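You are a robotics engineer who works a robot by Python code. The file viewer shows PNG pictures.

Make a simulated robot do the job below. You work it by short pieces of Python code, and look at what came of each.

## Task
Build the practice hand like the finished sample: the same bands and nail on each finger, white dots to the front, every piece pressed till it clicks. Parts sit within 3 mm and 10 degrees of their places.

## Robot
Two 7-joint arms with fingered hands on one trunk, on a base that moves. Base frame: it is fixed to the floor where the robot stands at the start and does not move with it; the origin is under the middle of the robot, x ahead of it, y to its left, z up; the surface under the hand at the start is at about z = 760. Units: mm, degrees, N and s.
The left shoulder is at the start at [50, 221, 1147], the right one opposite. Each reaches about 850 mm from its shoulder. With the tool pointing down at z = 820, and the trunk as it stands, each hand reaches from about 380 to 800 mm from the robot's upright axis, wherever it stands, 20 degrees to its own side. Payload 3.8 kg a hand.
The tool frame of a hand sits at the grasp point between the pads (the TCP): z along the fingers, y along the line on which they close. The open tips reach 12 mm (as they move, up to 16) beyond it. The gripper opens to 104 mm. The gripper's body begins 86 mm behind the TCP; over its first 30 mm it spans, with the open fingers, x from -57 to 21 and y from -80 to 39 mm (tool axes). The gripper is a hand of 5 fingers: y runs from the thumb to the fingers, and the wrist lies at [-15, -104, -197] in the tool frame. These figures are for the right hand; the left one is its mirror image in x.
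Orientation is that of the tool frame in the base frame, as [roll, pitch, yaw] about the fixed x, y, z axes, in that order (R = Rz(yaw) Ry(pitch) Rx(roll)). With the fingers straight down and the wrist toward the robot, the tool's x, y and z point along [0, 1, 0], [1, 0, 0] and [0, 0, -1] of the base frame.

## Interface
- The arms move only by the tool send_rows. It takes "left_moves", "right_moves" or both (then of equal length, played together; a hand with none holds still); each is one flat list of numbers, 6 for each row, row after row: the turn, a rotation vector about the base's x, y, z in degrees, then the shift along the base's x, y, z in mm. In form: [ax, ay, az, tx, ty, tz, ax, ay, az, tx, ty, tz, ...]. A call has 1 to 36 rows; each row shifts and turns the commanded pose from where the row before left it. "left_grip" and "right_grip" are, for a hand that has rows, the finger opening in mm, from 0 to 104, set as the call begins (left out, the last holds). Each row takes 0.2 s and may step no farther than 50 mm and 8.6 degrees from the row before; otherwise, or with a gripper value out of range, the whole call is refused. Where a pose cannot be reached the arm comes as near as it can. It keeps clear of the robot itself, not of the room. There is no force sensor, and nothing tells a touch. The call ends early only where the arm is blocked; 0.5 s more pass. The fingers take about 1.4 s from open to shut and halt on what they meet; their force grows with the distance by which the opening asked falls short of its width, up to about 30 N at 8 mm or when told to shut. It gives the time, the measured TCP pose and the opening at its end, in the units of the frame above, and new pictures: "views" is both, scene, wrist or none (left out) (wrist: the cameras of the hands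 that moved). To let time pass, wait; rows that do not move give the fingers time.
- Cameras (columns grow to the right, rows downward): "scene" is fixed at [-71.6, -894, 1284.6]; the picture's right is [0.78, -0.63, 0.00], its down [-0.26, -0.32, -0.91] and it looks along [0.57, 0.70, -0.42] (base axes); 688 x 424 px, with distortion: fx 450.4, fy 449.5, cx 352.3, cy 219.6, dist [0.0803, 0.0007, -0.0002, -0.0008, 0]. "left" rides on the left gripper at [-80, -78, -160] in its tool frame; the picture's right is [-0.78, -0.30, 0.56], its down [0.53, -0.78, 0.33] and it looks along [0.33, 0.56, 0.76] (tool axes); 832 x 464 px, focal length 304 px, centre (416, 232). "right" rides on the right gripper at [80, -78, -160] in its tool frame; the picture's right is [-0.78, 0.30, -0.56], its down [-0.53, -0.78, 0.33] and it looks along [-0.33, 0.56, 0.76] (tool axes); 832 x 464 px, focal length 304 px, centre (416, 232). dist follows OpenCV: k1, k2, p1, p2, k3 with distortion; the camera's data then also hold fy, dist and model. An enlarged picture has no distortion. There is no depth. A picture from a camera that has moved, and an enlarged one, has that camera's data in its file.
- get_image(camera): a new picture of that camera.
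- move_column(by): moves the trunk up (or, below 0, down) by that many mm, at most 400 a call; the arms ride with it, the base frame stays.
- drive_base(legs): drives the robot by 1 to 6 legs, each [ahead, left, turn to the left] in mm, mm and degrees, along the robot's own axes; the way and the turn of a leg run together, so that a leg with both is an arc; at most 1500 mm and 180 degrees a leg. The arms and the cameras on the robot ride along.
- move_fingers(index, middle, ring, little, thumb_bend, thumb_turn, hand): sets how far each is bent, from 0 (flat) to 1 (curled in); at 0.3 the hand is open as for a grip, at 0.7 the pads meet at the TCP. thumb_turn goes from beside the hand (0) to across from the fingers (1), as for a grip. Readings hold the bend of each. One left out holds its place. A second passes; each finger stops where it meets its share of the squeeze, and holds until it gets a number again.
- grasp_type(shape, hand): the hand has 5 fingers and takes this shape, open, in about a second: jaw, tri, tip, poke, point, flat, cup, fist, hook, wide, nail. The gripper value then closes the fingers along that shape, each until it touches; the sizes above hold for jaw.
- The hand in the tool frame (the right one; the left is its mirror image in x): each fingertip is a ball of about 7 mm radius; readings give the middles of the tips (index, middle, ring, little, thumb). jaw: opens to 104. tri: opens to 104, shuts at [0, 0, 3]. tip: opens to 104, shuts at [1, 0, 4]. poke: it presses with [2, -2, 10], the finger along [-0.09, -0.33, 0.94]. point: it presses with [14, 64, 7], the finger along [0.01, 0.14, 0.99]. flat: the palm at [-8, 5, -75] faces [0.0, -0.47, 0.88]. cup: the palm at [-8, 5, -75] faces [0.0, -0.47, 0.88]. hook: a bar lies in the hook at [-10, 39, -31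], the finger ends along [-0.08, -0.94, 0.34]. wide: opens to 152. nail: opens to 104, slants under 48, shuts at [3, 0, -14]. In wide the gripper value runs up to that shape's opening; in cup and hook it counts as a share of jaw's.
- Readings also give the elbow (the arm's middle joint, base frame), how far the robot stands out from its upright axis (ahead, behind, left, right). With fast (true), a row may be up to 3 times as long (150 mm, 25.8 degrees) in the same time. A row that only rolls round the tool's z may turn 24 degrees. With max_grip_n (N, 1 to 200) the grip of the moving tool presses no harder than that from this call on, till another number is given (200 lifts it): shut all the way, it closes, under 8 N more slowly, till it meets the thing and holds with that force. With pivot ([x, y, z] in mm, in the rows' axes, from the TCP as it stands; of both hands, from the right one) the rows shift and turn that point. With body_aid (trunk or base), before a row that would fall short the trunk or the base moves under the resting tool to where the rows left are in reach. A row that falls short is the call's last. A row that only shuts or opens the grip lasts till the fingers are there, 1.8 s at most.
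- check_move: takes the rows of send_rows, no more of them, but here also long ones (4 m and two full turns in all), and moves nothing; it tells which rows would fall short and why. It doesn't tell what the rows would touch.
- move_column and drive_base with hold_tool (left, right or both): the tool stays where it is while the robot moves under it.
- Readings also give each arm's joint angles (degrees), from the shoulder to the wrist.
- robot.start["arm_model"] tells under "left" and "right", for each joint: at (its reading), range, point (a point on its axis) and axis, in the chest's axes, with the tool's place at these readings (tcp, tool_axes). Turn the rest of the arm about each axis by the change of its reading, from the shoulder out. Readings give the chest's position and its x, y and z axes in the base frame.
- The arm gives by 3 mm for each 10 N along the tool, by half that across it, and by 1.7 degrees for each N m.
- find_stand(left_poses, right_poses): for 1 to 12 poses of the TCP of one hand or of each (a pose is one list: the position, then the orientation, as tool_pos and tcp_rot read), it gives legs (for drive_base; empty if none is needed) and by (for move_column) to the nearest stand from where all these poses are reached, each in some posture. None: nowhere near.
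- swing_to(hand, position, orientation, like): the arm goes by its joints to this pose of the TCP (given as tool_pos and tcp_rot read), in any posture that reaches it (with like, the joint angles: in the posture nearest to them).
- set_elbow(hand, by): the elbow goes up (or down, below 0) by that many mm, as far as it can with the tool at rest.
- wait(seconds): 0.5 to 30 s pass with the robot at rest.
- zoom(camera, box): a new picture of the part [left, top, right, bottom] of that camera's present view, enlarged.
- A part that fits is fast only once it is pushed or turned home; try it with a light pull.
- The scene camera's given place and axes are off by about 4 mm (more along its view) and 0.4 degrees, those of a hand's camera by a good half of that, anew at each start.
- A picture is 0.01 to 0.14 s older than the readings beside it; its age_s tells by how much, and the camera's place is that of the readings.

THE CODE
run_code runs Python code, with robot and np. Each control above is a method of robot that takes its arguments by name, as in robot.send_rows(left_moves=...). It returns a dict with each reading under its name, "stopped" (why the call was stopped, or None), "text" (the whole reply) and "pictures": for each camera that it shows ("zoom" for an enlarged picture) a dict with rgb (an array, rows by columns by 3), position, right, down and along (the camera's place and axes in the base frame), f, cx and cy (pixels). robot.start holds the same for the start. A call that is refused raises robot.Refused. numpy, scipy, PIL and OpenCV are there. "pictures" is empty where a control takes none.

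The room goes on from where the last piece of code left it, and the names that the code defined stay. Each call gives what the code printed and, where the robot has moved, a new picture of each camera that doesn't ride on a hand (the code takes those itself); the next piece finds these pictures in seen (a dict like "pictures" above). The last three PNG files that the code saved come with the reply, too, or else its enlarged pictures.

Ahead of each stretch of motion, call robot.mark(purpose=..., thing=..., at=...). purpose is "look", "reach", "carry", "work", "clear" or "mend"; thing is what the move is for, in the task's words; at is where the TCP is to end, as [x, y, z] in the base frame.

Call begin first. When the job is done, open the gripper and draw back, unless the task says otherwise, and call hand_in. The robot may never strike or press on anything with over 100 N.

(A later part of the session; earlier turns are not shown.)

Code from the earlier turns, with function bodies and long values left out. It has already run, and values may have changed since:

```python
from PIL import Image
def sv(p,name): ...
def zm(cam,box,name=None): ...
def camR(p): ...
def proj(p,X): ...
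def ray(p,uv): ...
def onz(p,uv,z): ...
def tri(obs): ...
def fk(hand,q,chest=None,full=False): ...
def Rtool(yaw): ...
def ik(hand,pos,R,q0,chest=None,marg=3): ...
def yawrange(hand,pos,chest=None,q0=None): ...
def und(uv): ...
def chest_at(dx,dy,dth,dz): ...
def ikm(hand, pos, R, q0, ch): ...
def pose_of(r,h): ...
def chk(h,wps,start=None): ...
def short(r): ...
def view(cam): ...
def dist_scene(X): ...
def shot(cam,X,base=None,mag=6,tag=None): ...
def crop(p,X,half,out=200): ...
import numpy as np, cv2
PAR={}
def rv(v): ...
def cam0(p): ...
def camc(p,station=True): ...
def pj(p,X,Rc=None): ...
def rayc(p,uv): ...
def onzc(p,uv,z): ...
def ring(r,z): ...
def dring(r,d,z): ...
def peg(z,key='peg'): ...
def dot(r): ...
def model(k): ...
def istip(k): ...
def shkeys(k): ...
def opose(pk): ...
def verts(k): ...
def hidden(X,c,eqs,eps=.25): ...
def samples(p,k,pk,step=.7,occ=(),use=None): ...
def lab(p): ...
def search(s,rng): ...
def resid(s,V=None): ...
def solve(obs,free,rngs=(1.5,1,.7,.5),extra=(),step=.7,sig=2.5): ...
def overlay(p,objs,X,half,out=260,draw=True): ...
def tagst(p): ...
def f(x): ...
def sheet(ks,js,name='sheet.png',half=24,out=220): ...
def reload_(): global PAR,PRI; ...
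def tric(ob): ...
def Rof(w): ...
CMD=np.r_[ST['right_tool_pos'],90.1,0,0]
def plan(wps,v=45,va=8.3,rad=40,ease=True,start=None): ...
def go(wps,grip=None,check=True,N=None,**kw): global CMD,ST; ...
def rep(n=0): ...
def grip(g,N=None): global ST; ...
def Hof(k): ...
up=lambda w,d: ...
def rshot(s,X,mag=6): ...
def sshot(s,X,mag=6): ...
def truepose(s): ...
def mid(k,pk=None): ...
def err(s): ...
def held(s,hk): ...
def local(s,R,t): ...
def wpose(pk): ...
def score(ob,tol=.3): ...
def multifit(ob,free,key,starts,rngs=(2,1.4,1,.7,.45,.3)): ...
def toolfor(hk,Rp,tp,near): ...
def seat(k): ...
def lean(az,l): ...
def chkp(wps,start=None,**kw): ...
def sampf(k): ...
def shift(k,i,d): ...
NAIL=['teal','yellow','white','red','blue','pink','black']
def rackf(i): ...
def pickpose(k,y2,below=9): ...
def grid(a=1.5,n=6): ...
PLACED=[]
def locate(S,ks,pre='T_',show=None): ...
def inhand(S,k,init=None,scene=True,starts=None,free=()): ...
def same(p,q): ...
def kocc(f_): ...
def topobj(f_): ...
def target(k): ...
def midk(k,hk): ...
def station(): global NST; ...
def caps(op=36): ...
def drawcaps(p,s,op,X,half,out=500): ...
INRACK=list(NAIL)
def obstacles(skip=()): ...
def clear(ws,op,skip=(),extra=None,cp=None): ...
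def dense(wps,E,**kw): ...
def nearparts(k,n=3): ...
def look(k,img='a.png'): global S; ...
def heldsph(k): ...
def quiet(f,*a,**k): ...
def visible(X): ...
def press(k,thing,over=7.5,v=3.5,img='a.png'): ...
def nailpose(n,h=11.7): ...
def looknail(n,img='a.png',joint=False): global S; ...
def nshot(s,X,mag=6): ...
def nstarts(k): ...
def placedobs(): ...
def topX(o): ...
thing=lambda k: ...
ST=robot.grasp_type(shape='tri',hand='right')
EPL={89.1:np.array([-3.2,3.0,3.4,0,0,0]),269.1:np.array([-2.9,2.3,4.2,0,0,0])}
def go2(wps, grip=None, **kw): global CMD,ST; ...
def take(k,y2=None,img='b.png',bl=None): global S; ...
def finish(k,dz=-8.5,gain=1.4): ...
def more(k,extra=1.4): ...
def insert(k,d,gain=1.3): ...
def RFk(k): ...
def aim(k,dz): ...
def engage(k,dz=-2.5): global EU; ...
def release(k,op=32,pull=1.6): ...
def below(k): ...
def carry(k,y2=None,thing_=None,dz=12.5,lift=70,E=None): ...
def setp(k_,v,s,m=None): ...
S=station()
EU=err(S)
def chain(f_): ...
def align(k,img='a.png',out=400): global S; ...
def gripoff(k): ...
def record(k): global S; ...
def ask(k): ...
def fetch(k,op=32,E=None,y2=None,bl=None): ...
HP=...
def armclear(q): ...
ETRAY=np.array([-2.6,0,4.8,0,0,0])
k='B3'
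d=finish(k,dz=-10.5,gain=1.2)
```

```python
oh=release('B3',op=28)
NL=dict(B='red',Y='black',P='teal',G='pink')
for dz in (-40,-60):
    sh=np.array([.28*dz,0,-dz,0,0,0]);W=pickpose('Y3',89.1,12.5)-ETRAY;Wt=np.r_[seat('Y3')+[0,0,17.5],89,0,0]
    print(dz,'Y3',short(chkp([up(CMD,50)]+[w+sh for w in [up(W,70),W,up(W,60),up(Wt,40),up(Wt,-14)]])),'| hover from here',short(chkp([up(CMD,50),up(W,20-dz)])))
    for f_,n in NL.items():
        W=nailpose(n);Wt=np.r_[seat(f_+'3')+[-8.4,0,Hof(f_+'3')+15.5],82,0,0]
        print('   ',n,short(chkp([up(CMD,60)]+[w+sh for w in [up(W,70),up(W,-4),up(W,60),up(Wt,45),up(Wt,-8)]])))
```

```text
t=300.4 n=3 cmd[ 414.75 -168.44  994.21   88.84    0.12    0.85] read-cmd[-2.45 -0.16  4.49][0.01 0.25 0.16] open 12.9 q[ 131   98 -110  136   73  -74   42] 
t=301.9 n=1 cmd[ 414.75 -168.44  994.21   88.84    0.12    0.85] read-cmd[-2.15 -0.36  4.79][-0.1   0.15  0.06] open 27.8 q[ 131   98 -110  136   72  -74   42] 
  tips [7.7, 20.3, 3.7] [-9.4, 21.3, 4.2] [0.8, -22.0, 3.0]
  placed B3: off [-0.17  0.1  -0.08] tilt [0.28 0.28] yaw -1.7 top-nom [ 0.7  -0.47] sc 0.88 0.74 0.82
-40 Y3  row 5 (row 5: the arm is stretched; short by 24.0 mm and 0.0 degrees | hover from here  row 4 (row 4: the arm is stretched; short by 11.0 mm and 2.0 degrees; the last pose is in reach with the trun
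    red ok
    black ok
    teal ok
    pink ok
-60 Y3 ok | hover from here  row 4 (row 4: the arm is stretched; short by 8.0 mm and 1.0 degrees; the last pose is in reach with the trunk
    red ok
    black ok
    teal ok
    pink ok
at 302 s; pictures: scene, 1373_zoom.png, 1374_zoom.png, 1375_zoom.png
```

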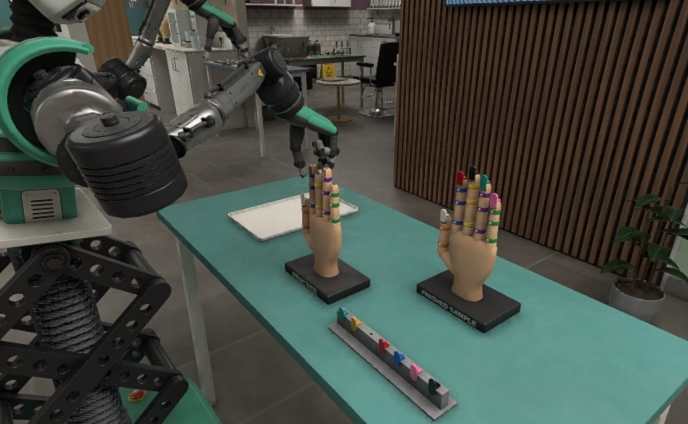

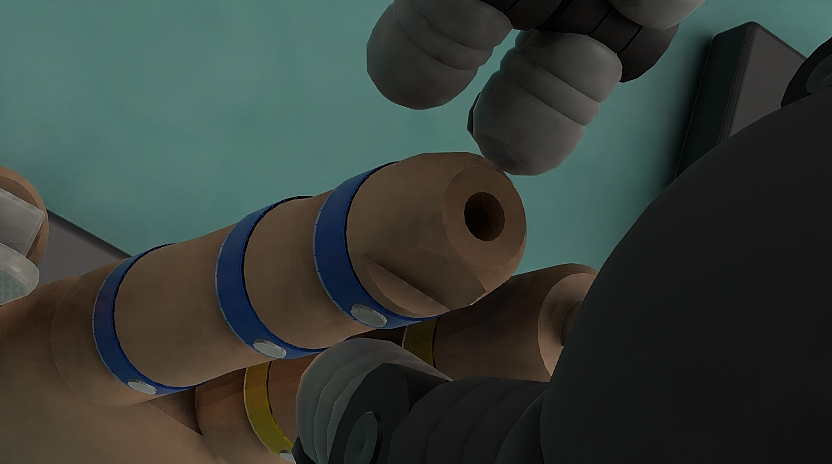

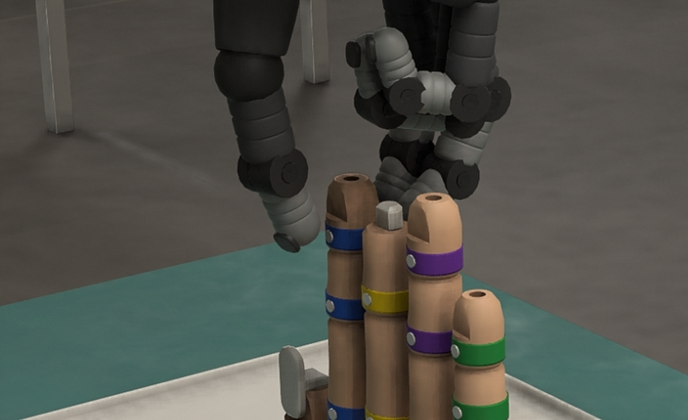

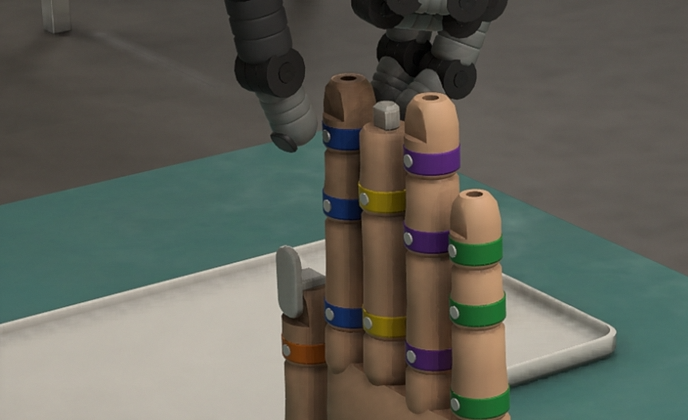

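```python
k='Y3';W=pickpose(k,89.1,12.5);robot.mark(purpose='reach',thing=thing(k),at=list(map(float,W[:3])))
E=ETRAY;a=up(CMD,36);m=a+[65,30,3,-6,0,0];b=up(W,17+65+22)-E+[-18,-6,0,3,0,0]
print(clear(dense([a,m,b],err(S)*[1,1,1,0,0,0],rad=16)[4:],28))
go([a,m,b],rad=16);print(armclear(ST['right_joint angles']))
pb=pose_of(ST,'right')[0];ST=robot.move_column(by=-65);pa=pose_of(ST,'right')[0];print(pa-pb,ST['right_tcp_rot'],ST['chest position'],ST['stopped'])
CMD[2]-=65;rep();CH=(np.array(ST['chest position']),np.array(ST['chest axes']).T)
go([up(W,17)-E],v=10);print(armclear(ST['right_joint angles']))
ob=look(k)
```

```text
(5.2, 'B3', 0, [0.0, -21.0, 3.0])
t=304.9 n=12 cmd[656.86 108.58 880.82  28.07   0.     0.  ] read-cmd[-1.26 -1.18  5.18][-0.05  0.31  0.13] open 27.8 q[ 100   -7 -114   38   75  -89  109] 
([156, 136, 163], array([ 337.,   -4., 1143.]), array([ 593.,  194., 1080.]))
[ -1.1   1.1 -64.7] [-180.0, 0.2, 28.3] [36.6, 151.7, 1082.2] None
t=306.3 n=0 cmd[656.86 108.58 815.82  28.07   0.     0.  ] read-cmd[-2.36 -0.08  5.48][-0.09  0.18  0.23] open 27.8 q[  84   -2  -64   53   22 -108  101] 
t=307.7 n=5 cmd[674.86 114.58 793.82  25.07   0.     0.  ] read-cmd[-2.06  0.12  5.88][-0.04  0.31 -0.07] open 27.8 q[  88  -10  -69   35   27 -100  103] 
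([110, 90, 117], array([ 352.,    7., 1010.]), array([616., 203., 998.]))
  scores [0.69 0.69 0.69 0.69 0.23] med px [0.34]
  station [-0.27 -0.89 -0.15 -0.05  0.04  0.04] err [-2.59  0.11  5.52 -0.11 -0.01  0.28]
at 308 s; pictures: scene, a.png
```

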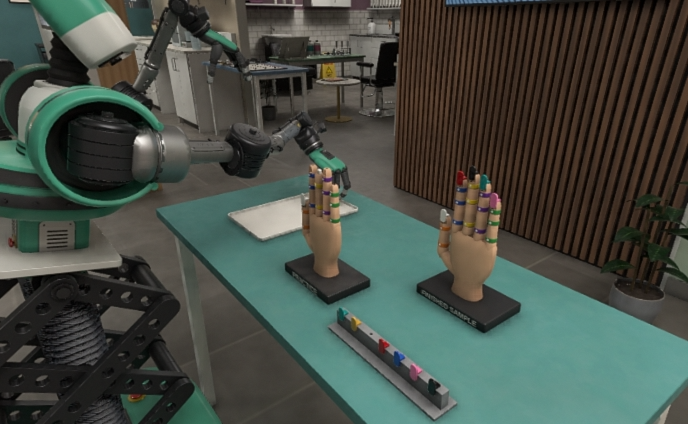

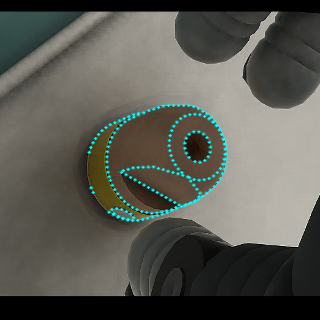

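```python
take(k)
robot.mark(purpose='carry',thing=thing(k),at=list(map(float,target(k)+[0,0,17.5])))
go([up(CMD,25),CMD+[-45,-35,50,12,0,0]],rad=15,v=30)
pb=pose_of(ST,'right')[0];ST=robot.move_column(by=65);pa=pose_of(ST,'right')[0];print(pa-pb,ST['right_tcp_rot'],ST['chest position'],ST['stopped'],ST['right_opening'])
CMD[2]+=65;rep();CH=(np.array(ST['chest position']),np.array(ST['chest axes']).T)
assert ST['stopped'] is None and ST['right_opening']>9
carry(k,lift=25,E=np.array([-3.5,.6,4.8,0,0,0]));d=align(k)
```

```text
t=308.9 n=4 cmd[674.85 114.46 776.1   25.18   0.    -0.14] read-cmd[-2.65 -1.96  5.4 ][-0.04  0.45 -0.18] open 27.8 q[ 90  -9 -79  34  36 -97 106] 
t=310.0 n=1 cmd[674.85 114.46 776.1   25.18   0.    -0.14] read-cmd[-2.55 -1.96  5.3 ][-0.04  0.45 -0.18] open 14.0 q[ 90  -9 -78  34  36 -97 106] 
  tips [8.4, 14.1, 2.9] [-9.4, 10.9, 3.2] [0.1, -10.8, 1.8]
  H [  2.51  -0.8  -15.1   -2.36  -1.19  87.88] sc 0.68
t=311.5 n=5 cmd[629.85  79.46 826.1   37.18   0.    -0.14] read-cmd[-1.75  1.14  5.  ][ 0.12 -0.02  0.12] open 11.3 q[  94   15  -85   75   46 -104  108] 
[-0.3 -2.2 62.7] [-180.0, -0.1, 37.2] [11.1, 150.8, 1153.2] None 9.8
t=312.8 n=0 cmd[629.85  79.46 891.1   37.18   0.    -0.14] read-cmd[-2.05 -1.06  2.7 ][0.06 0.06 0.02] open 9.8 q[  69    4  -52   66    9 -108   88] 
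  clear 22 0 (13.2, 'B3', 22, [-2.0, -4.0, 12.0]) (9.1, 'B3', 0, [9.0, 22.0, 4.0]) (1.8, 'P3', 1, [-9.0, 12.0, 4.0])
t=316.0 n=14 cmd[ 413.51 -196.16 1020.26   91.89   -1.26    2.32] read-cmd[-2.01 -1.84  4.24][-0.11 -0.07 -0.02] open 9.8 q[ 11  64  25 132  67 -97  25] 
  Y3 off [ 1.29 -2.11 11.1 ] tilt [-0.9   0.68] yaw 6.4±1.1 H [  2.03  -1.56 -15.99  -1.65  -0.43  93.61] err [-2.9  -1.    4.33 -0.02 -0.12 -0.  ] top-nom [-0.6   0.08] topyaw 1.5 sc 0.80 0.73 0.76
at 316 s; pictures: scene, b.png, a.png
```

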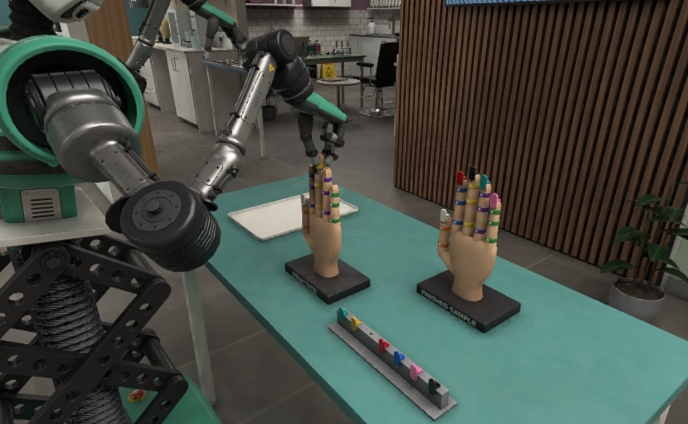

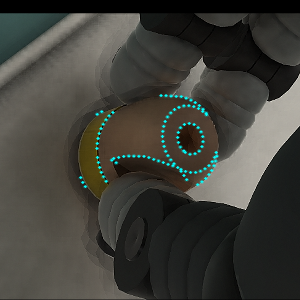

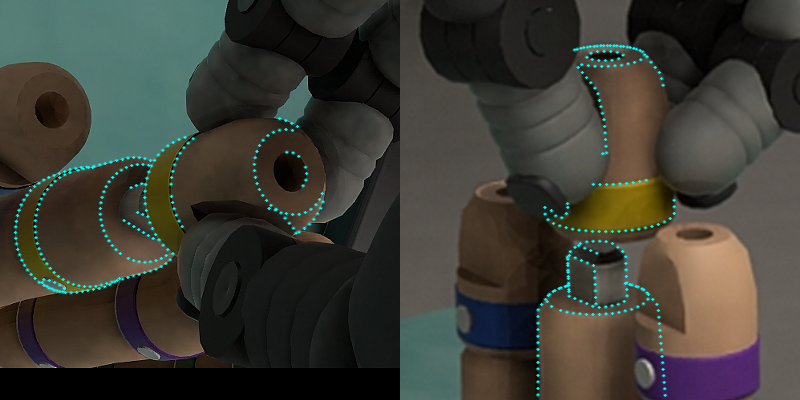

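```python
print(armclear(ST['right_joint angles']),ST['right_elbow'])
hk=held(S,'H_Y3');X=mid(k,hk);p=nshot(S,X);o=[(p,k,hk),S['obs'][-1]]
setp('H_Y3',PAR['H_Y3'],[1,1,1,3,3,8]);SS,sd=multifit(o,['H_Y3'],'H_Y3',[np.array([0,0,0,0,0,y]) for y in (-8,-4,0,4)],rngs=(.7,.5,.3));print(PAR['H_Y3'],sd)
im=overlay(p,[(k,hk)],X,15,520);Image.fromarray((255*(im/255.)**.65).astype(np.uint8)).save('a.png')
```

```text
([274, 256, 157], array([  84., -338., 1032.]), array([ 315., -211., 1229.])) [81.8, -335.2, 1030.6]
  scores [0.78 0.78 0.78 0.71] med px [0.29 0.31]
[  2.05  -1.56 -16.    -1.68  -0.44  93.45] {'H_Y3': array([0.08, 0.1 , 0.08, 0.25, 0.21, 0.46])}
at 316 s; pictures: a.png
```

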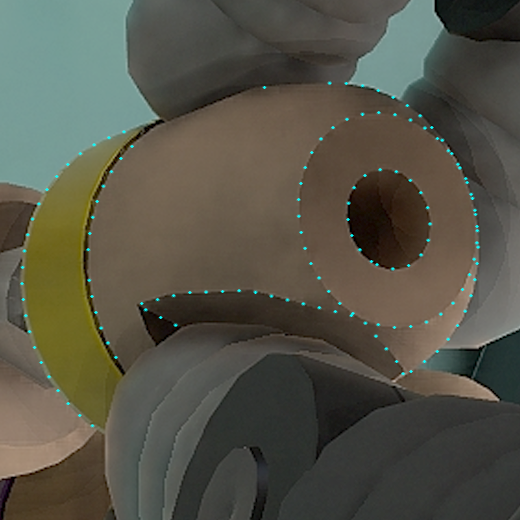

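```python
d=insert(k,d,gain=1.2)
```

```text
t=316.8 n=2 cmd[ 411.84 -194.21 1018.94   86.41   -0.21    1.7 ] read-cmd[-2.94 -1.99  6.46][0.02 0.01 0.29] open 9.8 q[ 10  63  25 134  64 -98  31] 
  Y3 off [-0.8  -0.07 10.09] tilt [0.33 0.18] yaw 0.6±1.5 H [  2.06  -1.52 -16.12  -1.43  -0.63  93.1 ] err [-3.61 -1.11  4.75  0.24  0.   -0.06] top-nom [-0.56  0.09] topyaw 1.6 sc 0.79 0.72 0.75
t=318.1 n=6 cmd[ 412.59 -194.06 1006.36   86.56   -0.55    1.52] read-cmd[-3.39 -1.54  8.84][-0.18 -0.37  0.04] open 10.3 q[  9  62  25 134  62 -98  30] 
  Y3 off [-0.18  0.2   3.58] tilt [ 0.71 -1.41] yaw 1.4±1.6 H [  2.28  -1.51 -14.79  -2.51  -1.62  93.92] err [-3.54 -0.7   9.51  0.02 -0.21 -0.33] top-nom [-0.19  0.47] topyaw 1.6 sc 0.81 0.70 0.81
  gripoff (array([-0.66,  0.53]), np.float64(3.5761246777988163))
t=319.6 n=6 cmd[ 413.38 -194.69  998.36   86.56   -0.55    1.52] read-cmd[-3.88 -1.41 12.14][-0.29 -0.57  0.14] open 9.6 q[  7  61  26 134  61 -97  30] 
  Y3 off [ 0.08 -0.24 -0.28] tilt [ 1.02 -0.35] yaw 1.7±0.8 H [  2.35  -1.13 -14.19  -1.1   -1.96  94.25] err [-3.92 -0.92 12.95  0.04 -0.31 -0.66] top-nom [-0.32  0.14] topyaw 1.7 sc 0.81 0.76 0.81
at 320 s; pictures: scene, a.png
```

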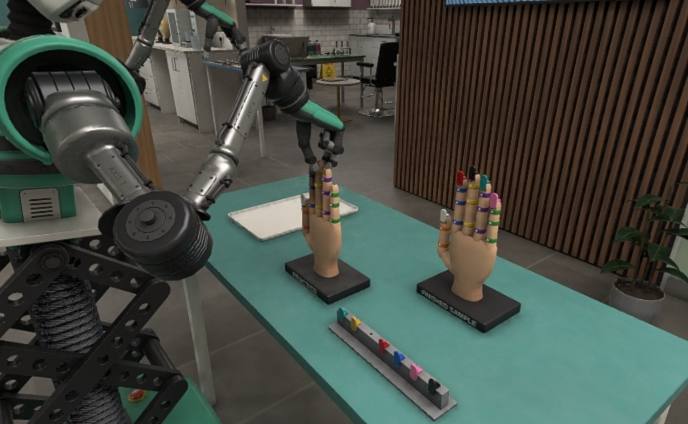

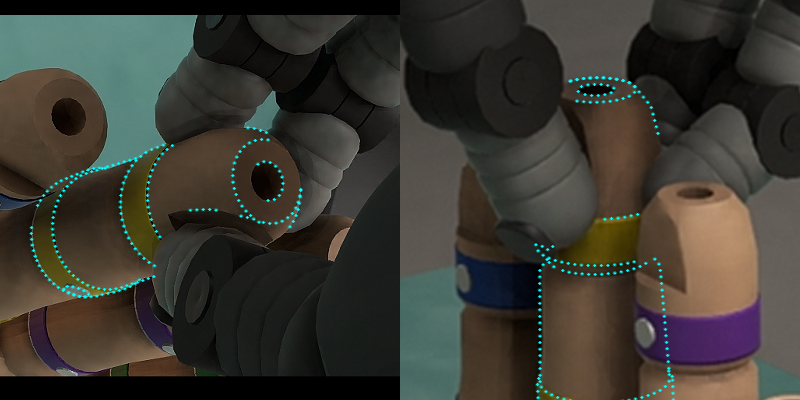

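```python
oh=release('Y3',op=28)
ERACK=np.array([-3.4,0,4.8,0,0,0])
def fetchnail(n,shape=False,op=16):
    W=nailpose(n,12);E=ERACK;robot.mark(purpose='reach',thing=n+' nail',at=list(map(float,W[:3])));E0=err(S)*[1,1,1,0,0,0]
    cp=None if shape else tipcaps(op)
    for lift in (22,28,36,45,55,70):
        a=up(CMD,lift);m=a+[-62,-35,2,0,0,0];m[3:]=W[3:]
        wps=[a,m,up(W,75)-E]+([up(W,45)-E] if shape else [up(W,26)-E,up(W,16)-E]);D=dense(wps,E0,rad=16)
        c=clear(D[np.linalg.norm(D[:,:2]-D[0,:2],axis=1)>3][:-10],28,cp=cp,skip=[n])
        if c[0]>6:break
    print('  clear',lift,c)
    if c[0]<5: raise Exception('tight')
    if shape:
        global ST
        go(wps,rad=16);ST=robot.grasp_type(shape='tip',hand='right');go([up(W,16)-E],grip=op,v=6)
    else: go2(wps,op,rad=16)
    print('  elbow',ST['right_elbow'],armclear(ST['right_joint angles'])[0])
def tipcaps(op):
    C_=caps(op).copy();C_[:18,0]=np.linspace(0,8,18)*np.r_[np.zeros(6),np.ones(12)]
    ch=[((-9,-3,-52),8),((-9,3,-36),9),((-9,28,-36),9),((-9,32,-78),11)]
    C_[18:36]=[[*(np.array(a[0])*(1-t)+np.array(b[0])*t),a[1]*(1-t)+b[1]*t] for a,b in zip(ch[:-1],ch[1:]) for t in np.linspace(0,1,6)]
    return C_
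def looknail(n,img='b.png'):
    global S
    S=station();ns=[n]+[m for m in sorted(INRACK,key=lambda m:abs(NAIL.index(m)-NAIL.index(n))) if NAIL.index(m)<NAIL.index(n)][:2]
    ob=[(nshot(S,opose('R_'+m)[1]+[-4,0,3]),'n','R_'+m) for m in ns]
    SS,sd=multifit(ob,[S['key']],S['key'],grid());print('  station',PAR[S['key']],'err',err(S))
    if img:Image.fromarray(np.hstack([overlay(o[0],[o[1:]],opose(o[2])[1]+[-4,0,3],20,260) for o in ob])).save(img)
    return ns[1:]
fetchnail('red',shape=True);refs=looknail('red')
```

```text
t=320.6 n=3 cmd[ 413.17 -194.55 1008.85   86.56   -0.55    1.52] read-cmd[-2.37 -1.45  3.75][-0.16  0.02  0.03] open 9.6 q[  9  62  25 134  62 -98  30] 
t=322.3 n=1 cmd[ 413.17 -194.55 1008.85   86.56   -0.55    1.52] read-cmd[-2.27 -1.55  4.25][-0.26  0.03  0.03] open 27.8 q[  9  62  25 134  62 -98  30] 
  tips [8.7, 20.8, 3.5] [-9.0, 20.8, 4.7] [-1.0, -22.0, 3.2]
  placed Y3: off [-0.06  0.   -0.17] tilt [-0.31  0.18] yaw 1.6 top-nom [-0.04  0.58] sc 0.80 0.73 0.77
  clear 55 (18.9, 'Y3', 0, [9.0, 21.0, 4.0])
t=325.1 n=12 cmd[ 330.79 -474.45  850.26   89.61    0.      0.  ] read-cmd[-1.59 -0.05  5.94][0.   0.1  0.19] open 27.9 q[-14  42  57  95  66 -81 -35] 
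t=328.1 n=7 cmd[ 330.79 -474.45  821.26   89.61    0.      0.  ] read-cmd[-3.59 -0.45  5.04][-0.1   0.1   0.09] open 18.1 q[-14  39  55  93  65 -78 -37] 
  elbow [-10.7, -274.8, 944.2] [323, 339, 250]
  scores [0.82 0.82 0.82 0.35 0.26] med px [0.53 0.73 0.8 ]
  station [-0.89  0.81 -0.55  0.05  0.    0.06] err [-3.75 -0.15  5.67  0.17 -0.18  0.1 ]
at 328 s; pictures: scene, b.png
```

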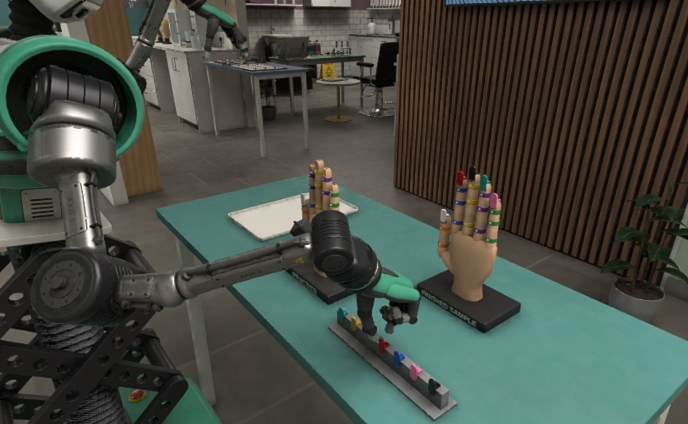

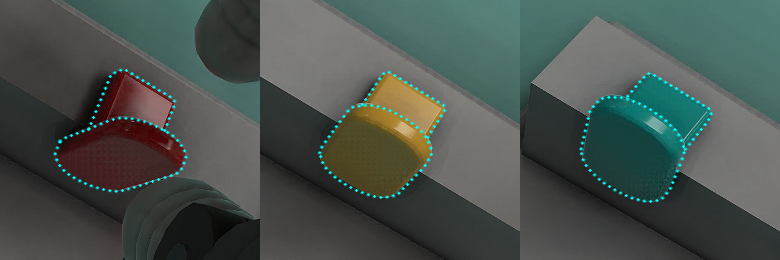

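```python
def takenail(n,k,refs):
    global S
    W=nailpose(n,12);E=err(S);E[4:]*=.5
    go([up(W,8)-E,W-E],v=8);grip(0,N=9)
    S=station();ob=[(nshot(S,opose('R_'+m)[1]+[-4,0,3]),'n','R_'+m) for m in refs]
    if ob: quiet(multifit,ob,[S['key']],S['key'],grid())
    setp('H_'+k,local(S,*opose('R_'+n)),[1.5,1.5,1,4,4,6]);hk=held(S,'H_'+k);X=midk(k,hk)
    oh=[(nshot(S,X),k,hk),(sshot(S,X),k,hk)]
    quiet(multifit,oh,['H_'+k],'H_'+k,grid(.8),rngs=(1,.7,.5,.3));print('  H',PAR['H_'+k],round(score(oh),2))
    Image.fromarray(np.hstack([overlay(o[0],[o[1:]],X+[-4,0,0],20,260) for o in oh])).save('b.png');INRACK.remove(n)
def carrynail(n,k,dz=16,E=None):
    global CMD,ST
    E=ENAIL if E is None else E
    setp('H_'+k,np.r_[PAR['H_'+k][:3],0,0,PAR['H_'+k][5]],[2,2,1.5,6,6,12])
    Wt=toolfor('H_'+k,RFk(k),target(k)+[0,0,dz],89);robot.mark(purpose='carry',thing=n+' nail',at=list(map(float,up(Wt,-dz)[:3])))
    r0,Q0=plan([up(CMD,14)],v=7,ease=False);sk=[j for j in PLACED if j[0]==k[1]]
    for over in (20,30,40,55):
        b=up(Wt,over)-E;m=b+[-65,-40,2,0,0,0]
        wps=[up(CMD,80),m,b,up(Wt,9)-E];D=dense(wps,E,rad=25,start=Q0[-1])
        far=D[np.linalg.norm(D[:,:2]-Wt[:2],axis=1)>5][8:];c=clear(far,6,extra=heldsph(k),cp=tipcaps(4))
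        if c[0]>8:break
    c2=clear([up(Wt,-dz-2)],16,skip=sk,cp=tipcaps(16));print('  clear',over,c,c2)
    if c[0]<6 or c2[0]<2: raise Exception('tight')
    r1,Q1=plan(wps,rad=25,start=Q0[-1]);r2,Q2=plan([Wt-E],start=Q1[-1],v=4,ease=False);fl=[float(x) for x in np.vstack([r0,r1,r2]).ravel()]
    c=robot.check_move(right_moves=fl)
    if not c['text'].startswith('every'): raise Exception(c['text'])
    ST=robot.send_rows(right_moves=fl);CMD=Q2[-1].copy();rep(len(fl)//6);print('  tips',np.array(ST['right_fingertips'])[[0,4]].tolist())
def nstarts(k,wide=False):
    out=[]
    for y in ((-16,-8,0,8,16) if WIDE else (-6,0,6)):
        for a,b in ((0,0),(5,0),(-5,0),(0,6),(0,-6)):
            d=PAR['H_'+k].copy();Q=rv([d[3],d[4],0])@rv([0,0,d[5]]);c=d[:3]+Q@[8.4,0,12]+([0,1.2,0] if WIDE else 0)
            Q2=rv([d[3]+a,d[4]+b,0])@rv([0,0,d[5]+y]);out.append(np.r_[c-Q2@[8.4,0,12]-d[:3],a,b,y])
    return out+grid(1)
PAR['pin'][:]=[2.3,7.6];ENAIL=np.array([-3.4,-.6,4.8,0,0,0])
k='nB';takenail('red',k,refs);carrynail('red',k);WIDE=True;d=align(k,out=480);WIDE=False
```

```text
t=329.3 n=4 cmd[ 331.13 -474.29  804.39   89.44    0.09   -0.05] read-cmd[-1.83 -0.11  4.61][-0.19  0.15  0.26] open 15.9 q[-14  38  54  92  65 -76 -39] 
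t=330.8 n=1 cmd[ 331.13 -474.29  804.39   89.44    0.09   -0.05] read-cmd[-1.83 -0.41  7.31][-0.39 -0.05  0.36] open 0.5 q[-14  38  54  92  65 -76 -39] 
  tips [2.2, 9.6, 4.7] [-9.0, -4.3, -53.0] [0.7, -6.7, 3.5]
  H [  0.35  -7.34 -15.56  -0.38  -1.26  90.01] 0.51
  clear 20 (12.3, 'Y3', 26, [0.0, -1.0, 20.0]) (7.7, 'Y3', 0, [0.0, 15.0, 4.0])
t=334.7 n=17 cmd[ 407.94 -168.35 1034.6    87.35    0.      0.  ] read-cmd[-1.64 -0.55  3.2 ][0.01 0.2  0.15] open 1.0 q[ -9  78  39 136  73 -86  41] 
  tips [[0.8, 7.3, 4.1], [0.9, -5.8, 1.9]]
  nB off [ 0.93  0.34 15.2 ] tilt [-2.26  4.28] yaw 3.0±0.7 H [  0.46  -7.32 -14.24   3.88   2.43  94.61] err [-2.41 -0.42  2.71  0.08 -0.01  0.3 ] top-nom [ 0.66 -0.52] topyaw -1.9 sc 0.87 0.82 0.42
at 335 s; pictures: scene, b.png, a.png
```

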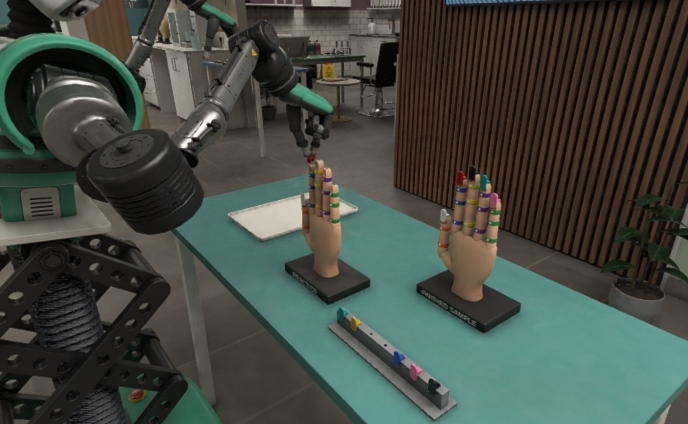

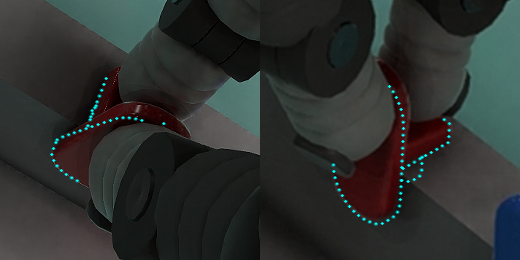

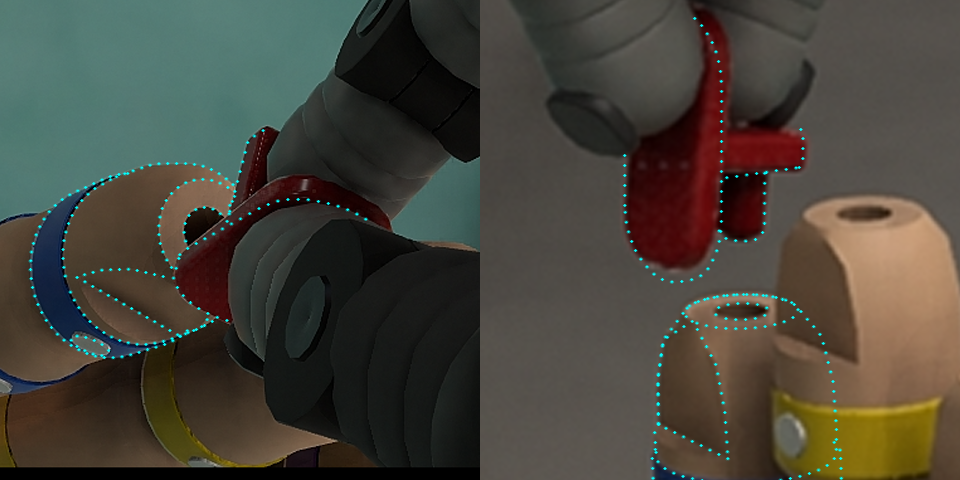

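```python
def nstarts(k,wide=False):
    out=[]
    for y in ((-10,0,10) if WIDE else (-5,0,5)):
        for a,b in ([(a,b) for a in (-8,0,6,12,18) for b in (-6,0,6)] if WIDE else ((0,0),(5,0),(-5,0),(0,6),(0,-6))):
            d=PAR['H_'+k].copy();Q=rv([d[3],d[4],0])@rv([0,0,d[5]]);c=d[:3]+Q@[4,0,2]
            Q2=rv([d[3]+a,d[4]+b,0])@rv([0,0,d[5]+y]);out.append(np.r_[c-Q2@[4,0,2]-d[:3],a,b,y])
    return out+grid(1)+[np.array([0,0,z,0,0,0.]) for z in (-1.5,1.5)]
PAR['H_nB'][3:]=[3,0,92];WIDE=True;d=align(k,out=480);WIDE=False;d=align(k,out=480)
```

```text
nB off [ 1.3   0.31 15.26] tilt [-4.39  9.98] yaw 0.5±0.7 H [  0.49  -7.64 -14.06   9.55   4.83  92.14] err [-2.38 -0.47  2.59  0.09 -0.01  0.29] top-nom [ 0.64 -0.52] topyaw -2.0 sc 0.87 0.82 0.79
  nB off [ 1.28  0.27 15.2 ] tilt [-4.41 10.2 ] yaw 0.3±0.7 H [  0.46  -7.61 -14.12   9.76   4.87  91.95] err [-2.38 -0.47  2.58  0.09 -0.01  0.3 ] top-nom [ 0.64 -0.52] topyaw -2.1 sc 0.86 0.85 0.78
at 335 s; pictures: a.png
```

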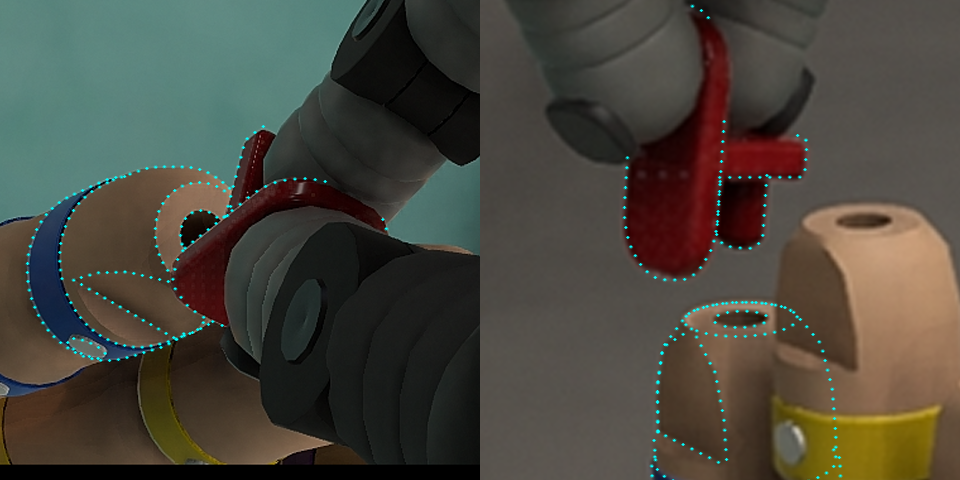

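```python
w=aim(k,12.2);w[0]-=.2;print(w,clear([w+err(S),up(w+err(S),-14)],16,skip=['B1','B2','B3'],cp=tipcaps(16)),short(chkp([w,up(w,-17)])))
go([w],v=4,va=4);d=align(k,out=480)
```

```text
[ 404.02 -169.25 1029.98   84.99    4.02  -10.44] (5.8, 'Y3', 1, [0.0, 15.0, 4.0]) ok
t=336.1 n=5 cmd[ 404.02 -169.25 1029.98   84.99    4.02  -10.44] read-cmd[-2.52 -1.55  4.02][-0.3  -0.    0.08] open 0.9 q[-12  62  44 144  63 -84  38] 
  nB off [-0.67 -0.82 13.96] tilt [-0.18  0.17] yaw -2.5±0.6 H [  0.33  -7.61 -14.39  10.13   4.79  91.57] err [-2.85 -1.1   4.58  0.03 -0.32  0.1 ] top-nom [ 0.72 -0.51] topyaw -2.1 sc 0.85 0.84 0.73
at 336 s; pictures: scene, a.png
```

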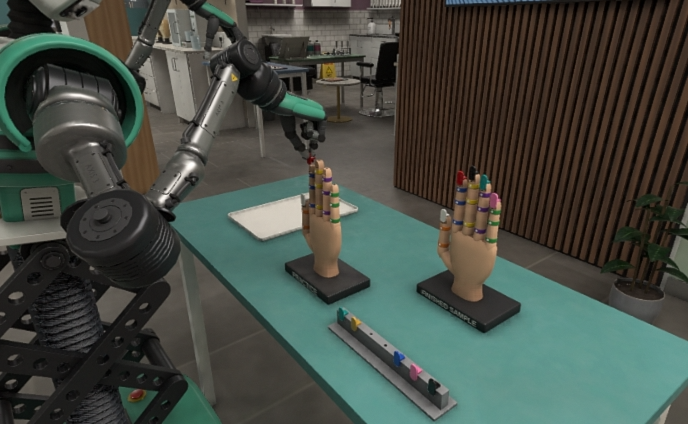

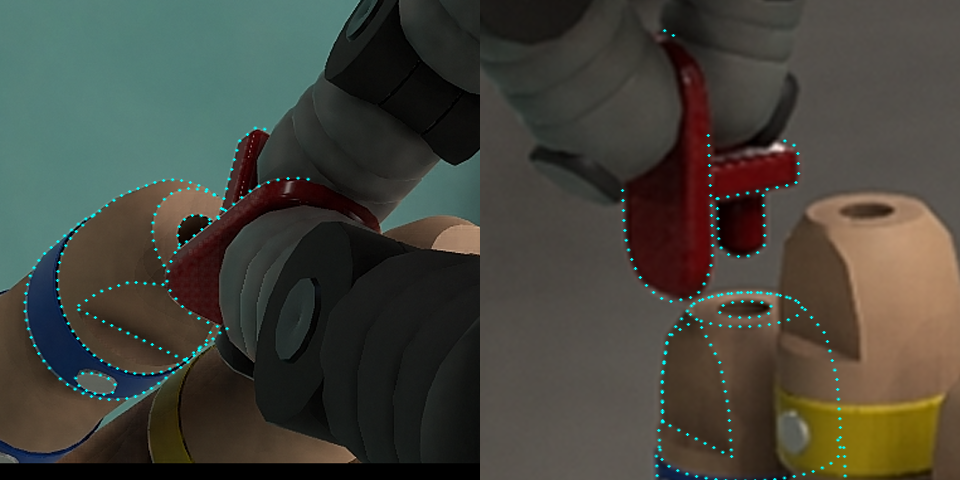

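```python
def tomouth(k):
    w=aim(k,8.7);w[0]-=.2;z0=wpose(held(S,'H_'+k))[2]-target(k)[2]
    go([up(w,min(3.3,z0-8.7)),w],v=3.5,rad=1);return align(k,out=440)
d=tomouth(k)
```

```text
t=337.4 n=4 cmd[ 404.46 -168.54 1024.69   85.44    4.29  -10.58] read-cmd[-1.26 -1.66  5.41][-0.19  0.04  0.31] open 0.9 q[-13  61  43 144  62 -83  37] 
  nB off [0.59 0.08 9.04] tilt [0.4  0.15] yaw -1.5±0.7 H [  0.33  -7.64 -14.48  10.38   4.55  91.86] err [-2.13 -1.08  4.98  0.21 -0.17  0.02] top-nom [ 0.72 -0.5 ] topyaw -2.0 sc 0.82 0.84 0.73
at 337 s; pictures: scene, a.png
```

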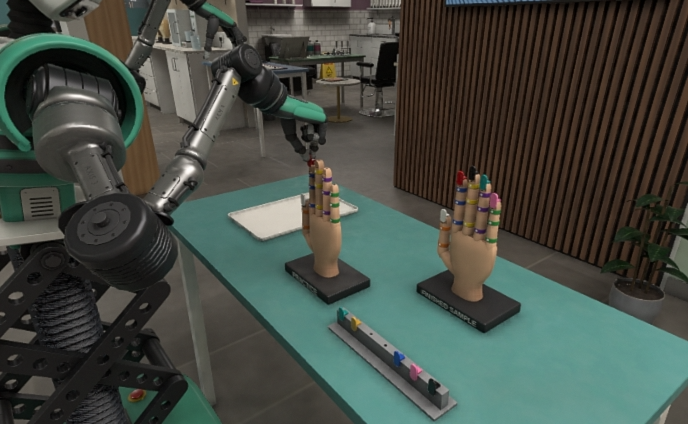

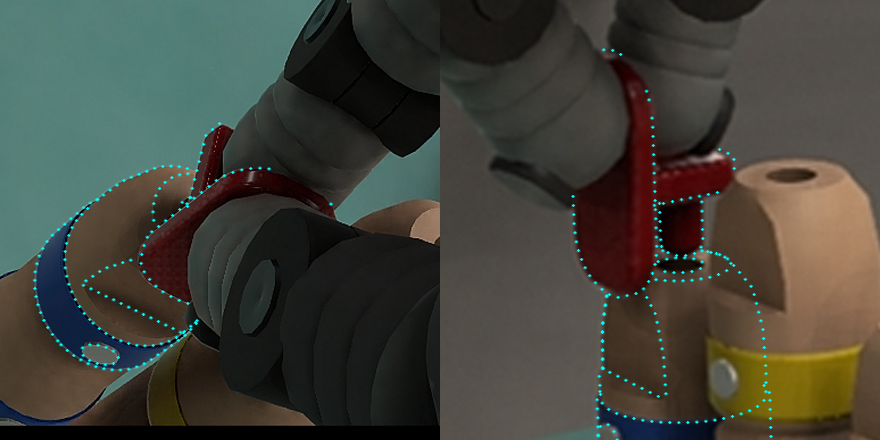

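```python
def pressnail(k,n,over=4):
    global EU
    EU=err(S);w=aim(k,0);robot.mark(purpose='work',thing=n+' nail',at=list(map(float,(w+EU)[:3])))
    w1=w.copy();w1[2]=CMD[2]-.7;w2=up(w,4);w3=up(w,-over);w3[:2]-=.7*(target(k)[:2]-PAR['T_k'+k[1]][:2])
    go([w1,w2,w3],v=3,rad=.5);print('  tips',np.array(ST['right_fingertips'])[[0,4]].tolist());return align(k,out=440)
d=pressnail(k,'red')
```

```text
Traceback (most recent call last):
  File "code125", line 7, in <module>
    d=pressnail(k,'red')
  File "code125", line 6, in pressnail
    go([w1,w2,w3],v=3,rad=.5);print('  tips',np.array(ST['right_fingertips'])[[0,4]].tolist());return align(k,out=440)
    ~~^^^^^^^^^^^^^^^^^^^^^^^
  File "code22", line 28, in go
    if not c['text'].startswith('every'): raise Exception(c['text'])
                                          ^^^^^^^^^^^^^^^^^^^^^^^^^^
Exception: right hand would fall short: row 2 (row 2: joint 4 at its end (1 is at the shoulder); short by 4.0 mm and 0.0 degrees; the last pose is in reach with the trunk moved by 50.0 mm; with body_aid the robot looks for a place from which the rows are in reach)
right fingertips at the last pose, as now bent (base frame): [[408.0, -168.0, 1014.0], [387.0, -180.0, 1072.0], [383.0, -197.0, 1078.0], [380.0, -210.0, 1082.0], [395.0, -167.0, 1013.0]]
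at 337 s; pictures: scene
```

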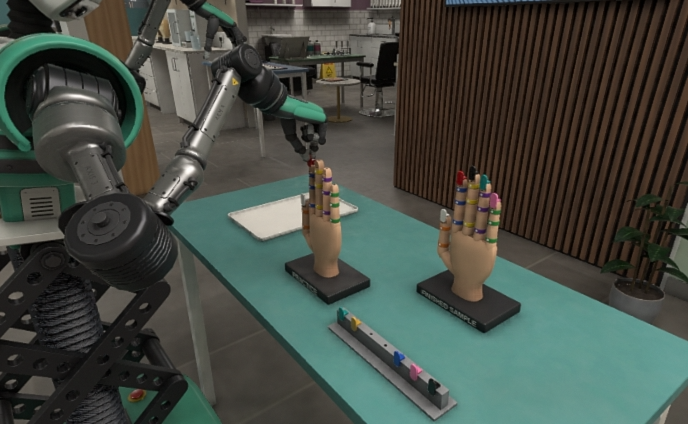

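```python
def pressnail(k,n,over=4,ty=0):
    global EU
    EU=err(S);Rp=rv([0,ty,0])@RFk(k);w=toolfor('H_'+k,Rp,target(k)-[0,0,7]+Rp@[0,0,7],CMD[3])-EU;robot.mark(purpose='work',thing=n+' nail',at=list(map(float,(w+EU)[:3])))
    w1=w.copy();w1[2]=CMD[2]-.7;w2=up(w,4);w3=up(w,-over);w3[:2]-=.7*(target(k)[:2]-PAR['T_k'+k[1]][:2])
    go([w1,w2,w3],v=3,rad=.5);print('  tips',np.array(ST['right_fingertips'])[[0,4]].tolist());return align(k,out=440)
d=pressnail(k,'red',ty=2.)
```

```text
t=338.9 n=7 cmd[ 404.03 -168.11 1011.97   84.97    3.84   -8.74] read-cmd[-3.03 -1.09  8.93][-0.13 -0.6   0.04] open 0.2 q[-13  62  42 144  61 -83  38] 
  tips [[0.8, 7.3, 4.1], [0.7, -5.3, 2.4]]
  nB off [ 0.06 -0.02  0.29] tilt [-1.58  0.23] yaw -1.8±0.7 H [  0.07  -8.1  -14.62   8.98   6.14  92.37] err [-3.02 -0.25  9.24  0.03 -0.1  -0.52] top-nom [0.08 0.41] topyaw -2.0 sc 0.87 0.86 0.71
at 339 s; pictures: scene, a.png
```

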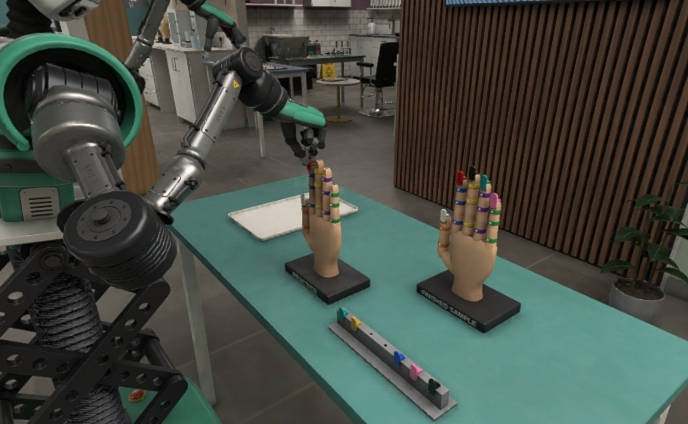

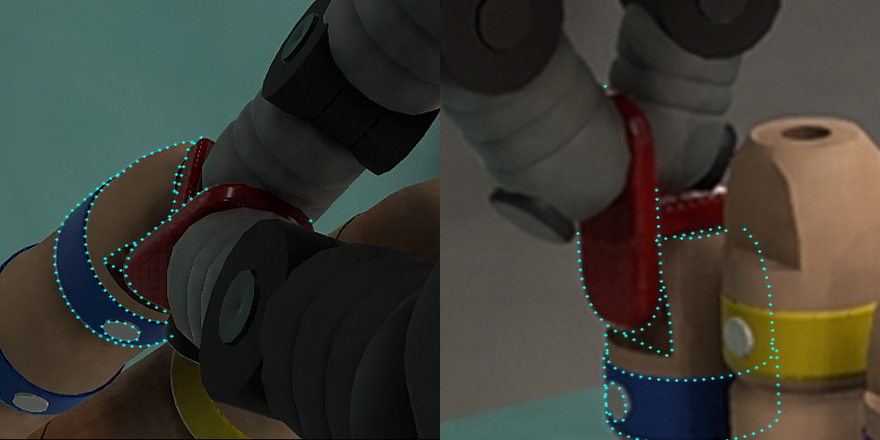

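```python
go([up(CMD,-2)],v=2.5,check=False);d=align(k,img=None)
def pullnail(k):
    e=err(S);go([CMD+np.r_[(e-EU)[:2]*.5,e[2]-EU[2]+1.8,0,0,0]],v=6,check=False);print('  unloaded err z',EU[2].round(1));return align(k,out=360)
d=pullnail(k)
```

```text
t=339.6 n=3 cmd[ 404.03 -168.11 1009.97   84.97    3.84   -8.74] read-cmd[-3.03 -1.59 11.43][-0.22 -0.5   0.05] open 0.2 q[-13  62  42 144  61 -83  38] 
  nB off [ 0.06 -0.01  0.41] tilt [-1.76 -0.11] yaw -1.8±0.7 H [  0.17  -8.08 -14.54   8.57   6.25  92.44] err [-3.02 -0.82 11.26 -0.01 -0.13 -0.46] top-nom [ 0.03 -0.09] topyaw -2.1 sc 0.88 0.85 0.73
t=340.7 n=3 cmd[ 403.58 -167.97 1018.05   84.97    3.84   -8.74] read-cmd[-2.58 -1.23  3.95][-0.16  0.2   0.01] open 0.2 q[-13  62  42 144  62 -84  39] 
  unloaded err z 5.0
  nB off [ 0.   -0.13  0.03] tilt [-1.04  0.21] yaw -2.6±0.6 H [ -0.05  -8.38 -15.2    8.32   5.53  91.6 ] err [-3.41 -0.73  3.52  0.01 -0.11  0.18] top-nom [-0.51  0.05] topyaw -2.3 sc 0.87 0.87 0.74
at 341 s; pictures: scene, a.png
```

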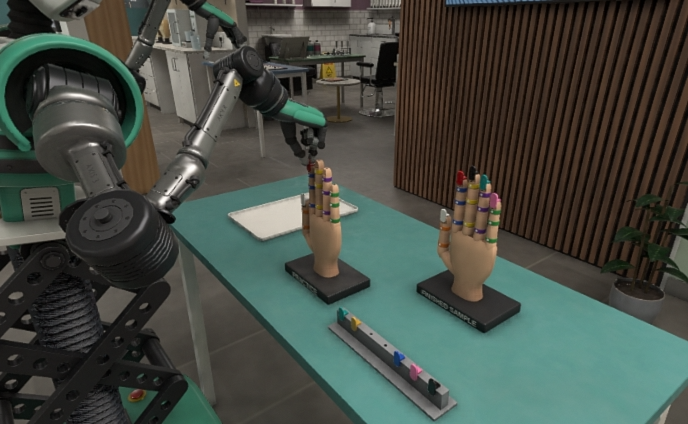

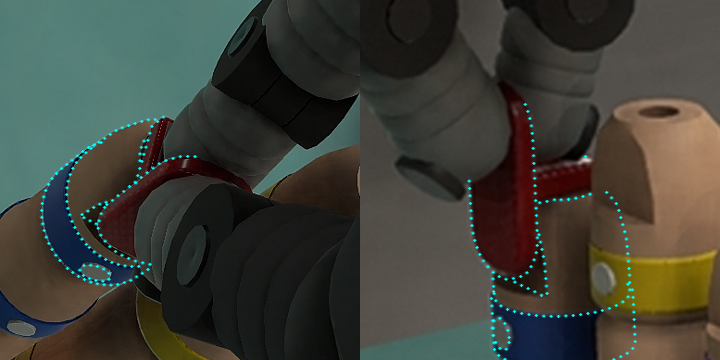

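```python
def letgo(k,n):
    robot.mark(purpose='clear',thing=n+' nail',at=list(map(float,CMD[:3]+[0,0,30])));grip(16);return record(k)
HN=13.0
def fetchnail(n,op=16):
    W=nailpose(n,HN);E=ERACK;robot.mark(purpose='reach',thing=n+' nail',at=list(map(float,W[:3])));E0=err(S)*[1,1,1,0,0,0];ok=False
    for lift,mm in [(l,mm) for l in (22,28,36,45,55,70) for mm in ((-45,-50),(-25,-70),(-5,-100))]:
        a=up(CMD,lift);a[4:]*=.3;m=a+[*mm,2,0,0,0];m[3:]=W[3:]
        wps=[a,m,up(W,75)-E,up(W,26)-E,up(W,16)-E];D=dense(wps,E0,rad=16)
        c=clear(D[np.linalg.norm(D[:,:2]-D[0,:2],axis=1)>3][:-10],op,cp=tipcaps(op),skip=[n])
        if c[0]>6 and short(chkp(wps+[W-E]))=='ok':ok=True;break
    print('  clear',lift,mm,c)
    if not ok: raise Exception('tight')
    go2(wps,op,rad=16);print('  elbow',ST['right_elbow'],armclear(ST['right_joint angles'])[0])
def takenail(n,k,refs):
    global S
    W=nailpose(n,HN);E=err(S);E[4:]*=.5
    go([up(W,8)-E,W-E],v=8);grip(0,N=9)
    S=station();ob=[(nshot(S,opose('R_'+m)[1]+[-4,0,3]),'n','R_'+m) for m in refs]
    if ob: quiet(multifit,ob,[S['key']],S['key'],grid())
    setp('H_'+k,local(S,*opose('R_'+n)),[1.5,1.5,1,5,5,6]);hk=held(S,'H_'+k);X=midk(k,hk)
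    oh=[(nshot(S,X),k,hk),(sshot(S,X),k,hk)]
    quiet(multifit,oh,['H_'+k],'H_'+k,nstarts(k),rngs=(1,.7,.5,.3));print('  H',PAR['H_'+k],round(score(oh),2))
    Image.fromarray((255*(np.hstack([overlay(o[0],[o[1:]],X+[-4,0,0],20,300) for o in oh])/255.)**.7).astype(np.uint8)).save('c.png');INRACK.remove(n)
oh=letgo('nB','red')
fetchnail('black');refs=looknail('black')
```

```text
t=342.2 n=1 cmd[ 403.58 -167.97 1018.05   84.97    3.84   -8.74] read-cmd[-2.78 -1.33  3.55][-0.16  0.2   0.01] open 16.5 q[-13  62  42 144  62 -84  39] 
  tips [0.6, 16.0, 4.3] [-8.2, -4.1, -47.6] [0.3, -16.2, 2.5]
  placed nB: off [ 0.03 -0.1   0.1 ] tilt [-0.28  0.29] yaw -2.5 top-nom [-0.02 -0.03] sc 0.88 0.88 0.75
  clear 28 (-25, -70) (6.8, 'Y3', 0, [0.0, 15.0, 4.0])
t=346.1 n=17 cmd[ 328.91 -582.37  822.26   89.61    0.      0.  ] read-cmd[-3.71 -1.33  3.64][0.   0.2  0.09] open 16.5 q[ -5  56  50  60  74 -75 -54] 
  elbow [38.2, -323.6, 1001.3] [304, 296, 297]
  scores [0.78 0.78 0.78 0.78 0.77] med px [0.75 0.66 0.79]
  station [-0.24  1.57 -0.8   0.05 -0.01  0.04] err [-4.09 -0.5   5.16  0.09 -0.01  0.19]
at 346 s; pictures: scene, b.png
```

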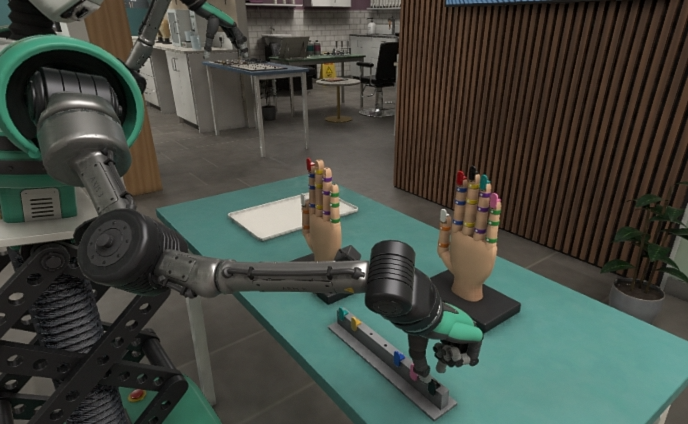

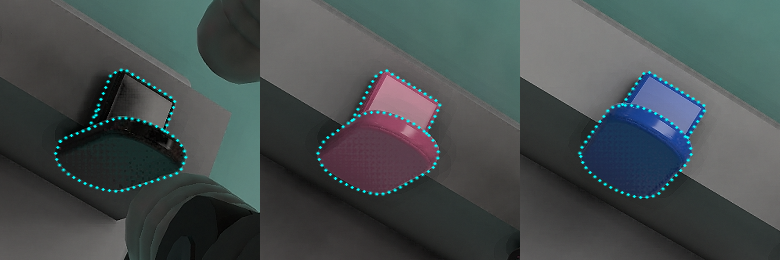

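```python
k='nY';takenail('black',k,refs);carrynail('black',k,dz=16.5);WIDE=True;d=align(k,out=480);WIDE=False
```

```text
t=347.3 n=4 cmd[ 329.61 -581.87  805.9    89.53    0.01   -0.09] read-cmd[-1.11 -0.23  5.1 ][0.09 0.29 0.17] open 16.5 q[ -4  56  47  58  75 -73 -55] 
t=348.4 n=1 cmd[ 329.61 -581.87  805.9    89.53    0.01   -0.09] read-cmd[-1.71 -1.63  4.7 ][-0.01  0.19  0.17] open 0.2 q[ -4  56  47  58  75 -73 -55] 
  tips [2.5, 2.6, 4.3] [-8.2, -4.1, -47.6] [0.4, -11.3, 2.9]
  H [ -0.3   -6.32 -15.8   -3.46   0.7   91.32] 0.53
  clear 20 (21.5, 'Y3', 32, [-0.0, -2.0, 20.0]) (15.6, 'nB', 0, [0.0, -15.0, 3.0])
t=352.5 n=19 cmd[ 407.8  -191.9  1051.38   89.42    0.      0.  ] read-cmd[-2.   -1.2   4.52][0.1  0.1  0.28] open 0.2 q[-10  76  45 133  77 -88  33] 
  tips [[2.9, 2.2, 3.9], [1.0, -10.3, 3.1]]
  nY off [-1.08  2.44 16.36] tilt [0.56 0.99] yaw 11.3±0.7 H [  2.24  -4.61 -15.59   0.88  -0.46 100.74] err [-2.78 -0.84  4.47  0.27  0.09  0.12] top-nom [-0.07  0.5 ] topyaw 1.5 sc 0.84 0.84 0.65
at 353 s; pictures: scene, c.png, a.png
```

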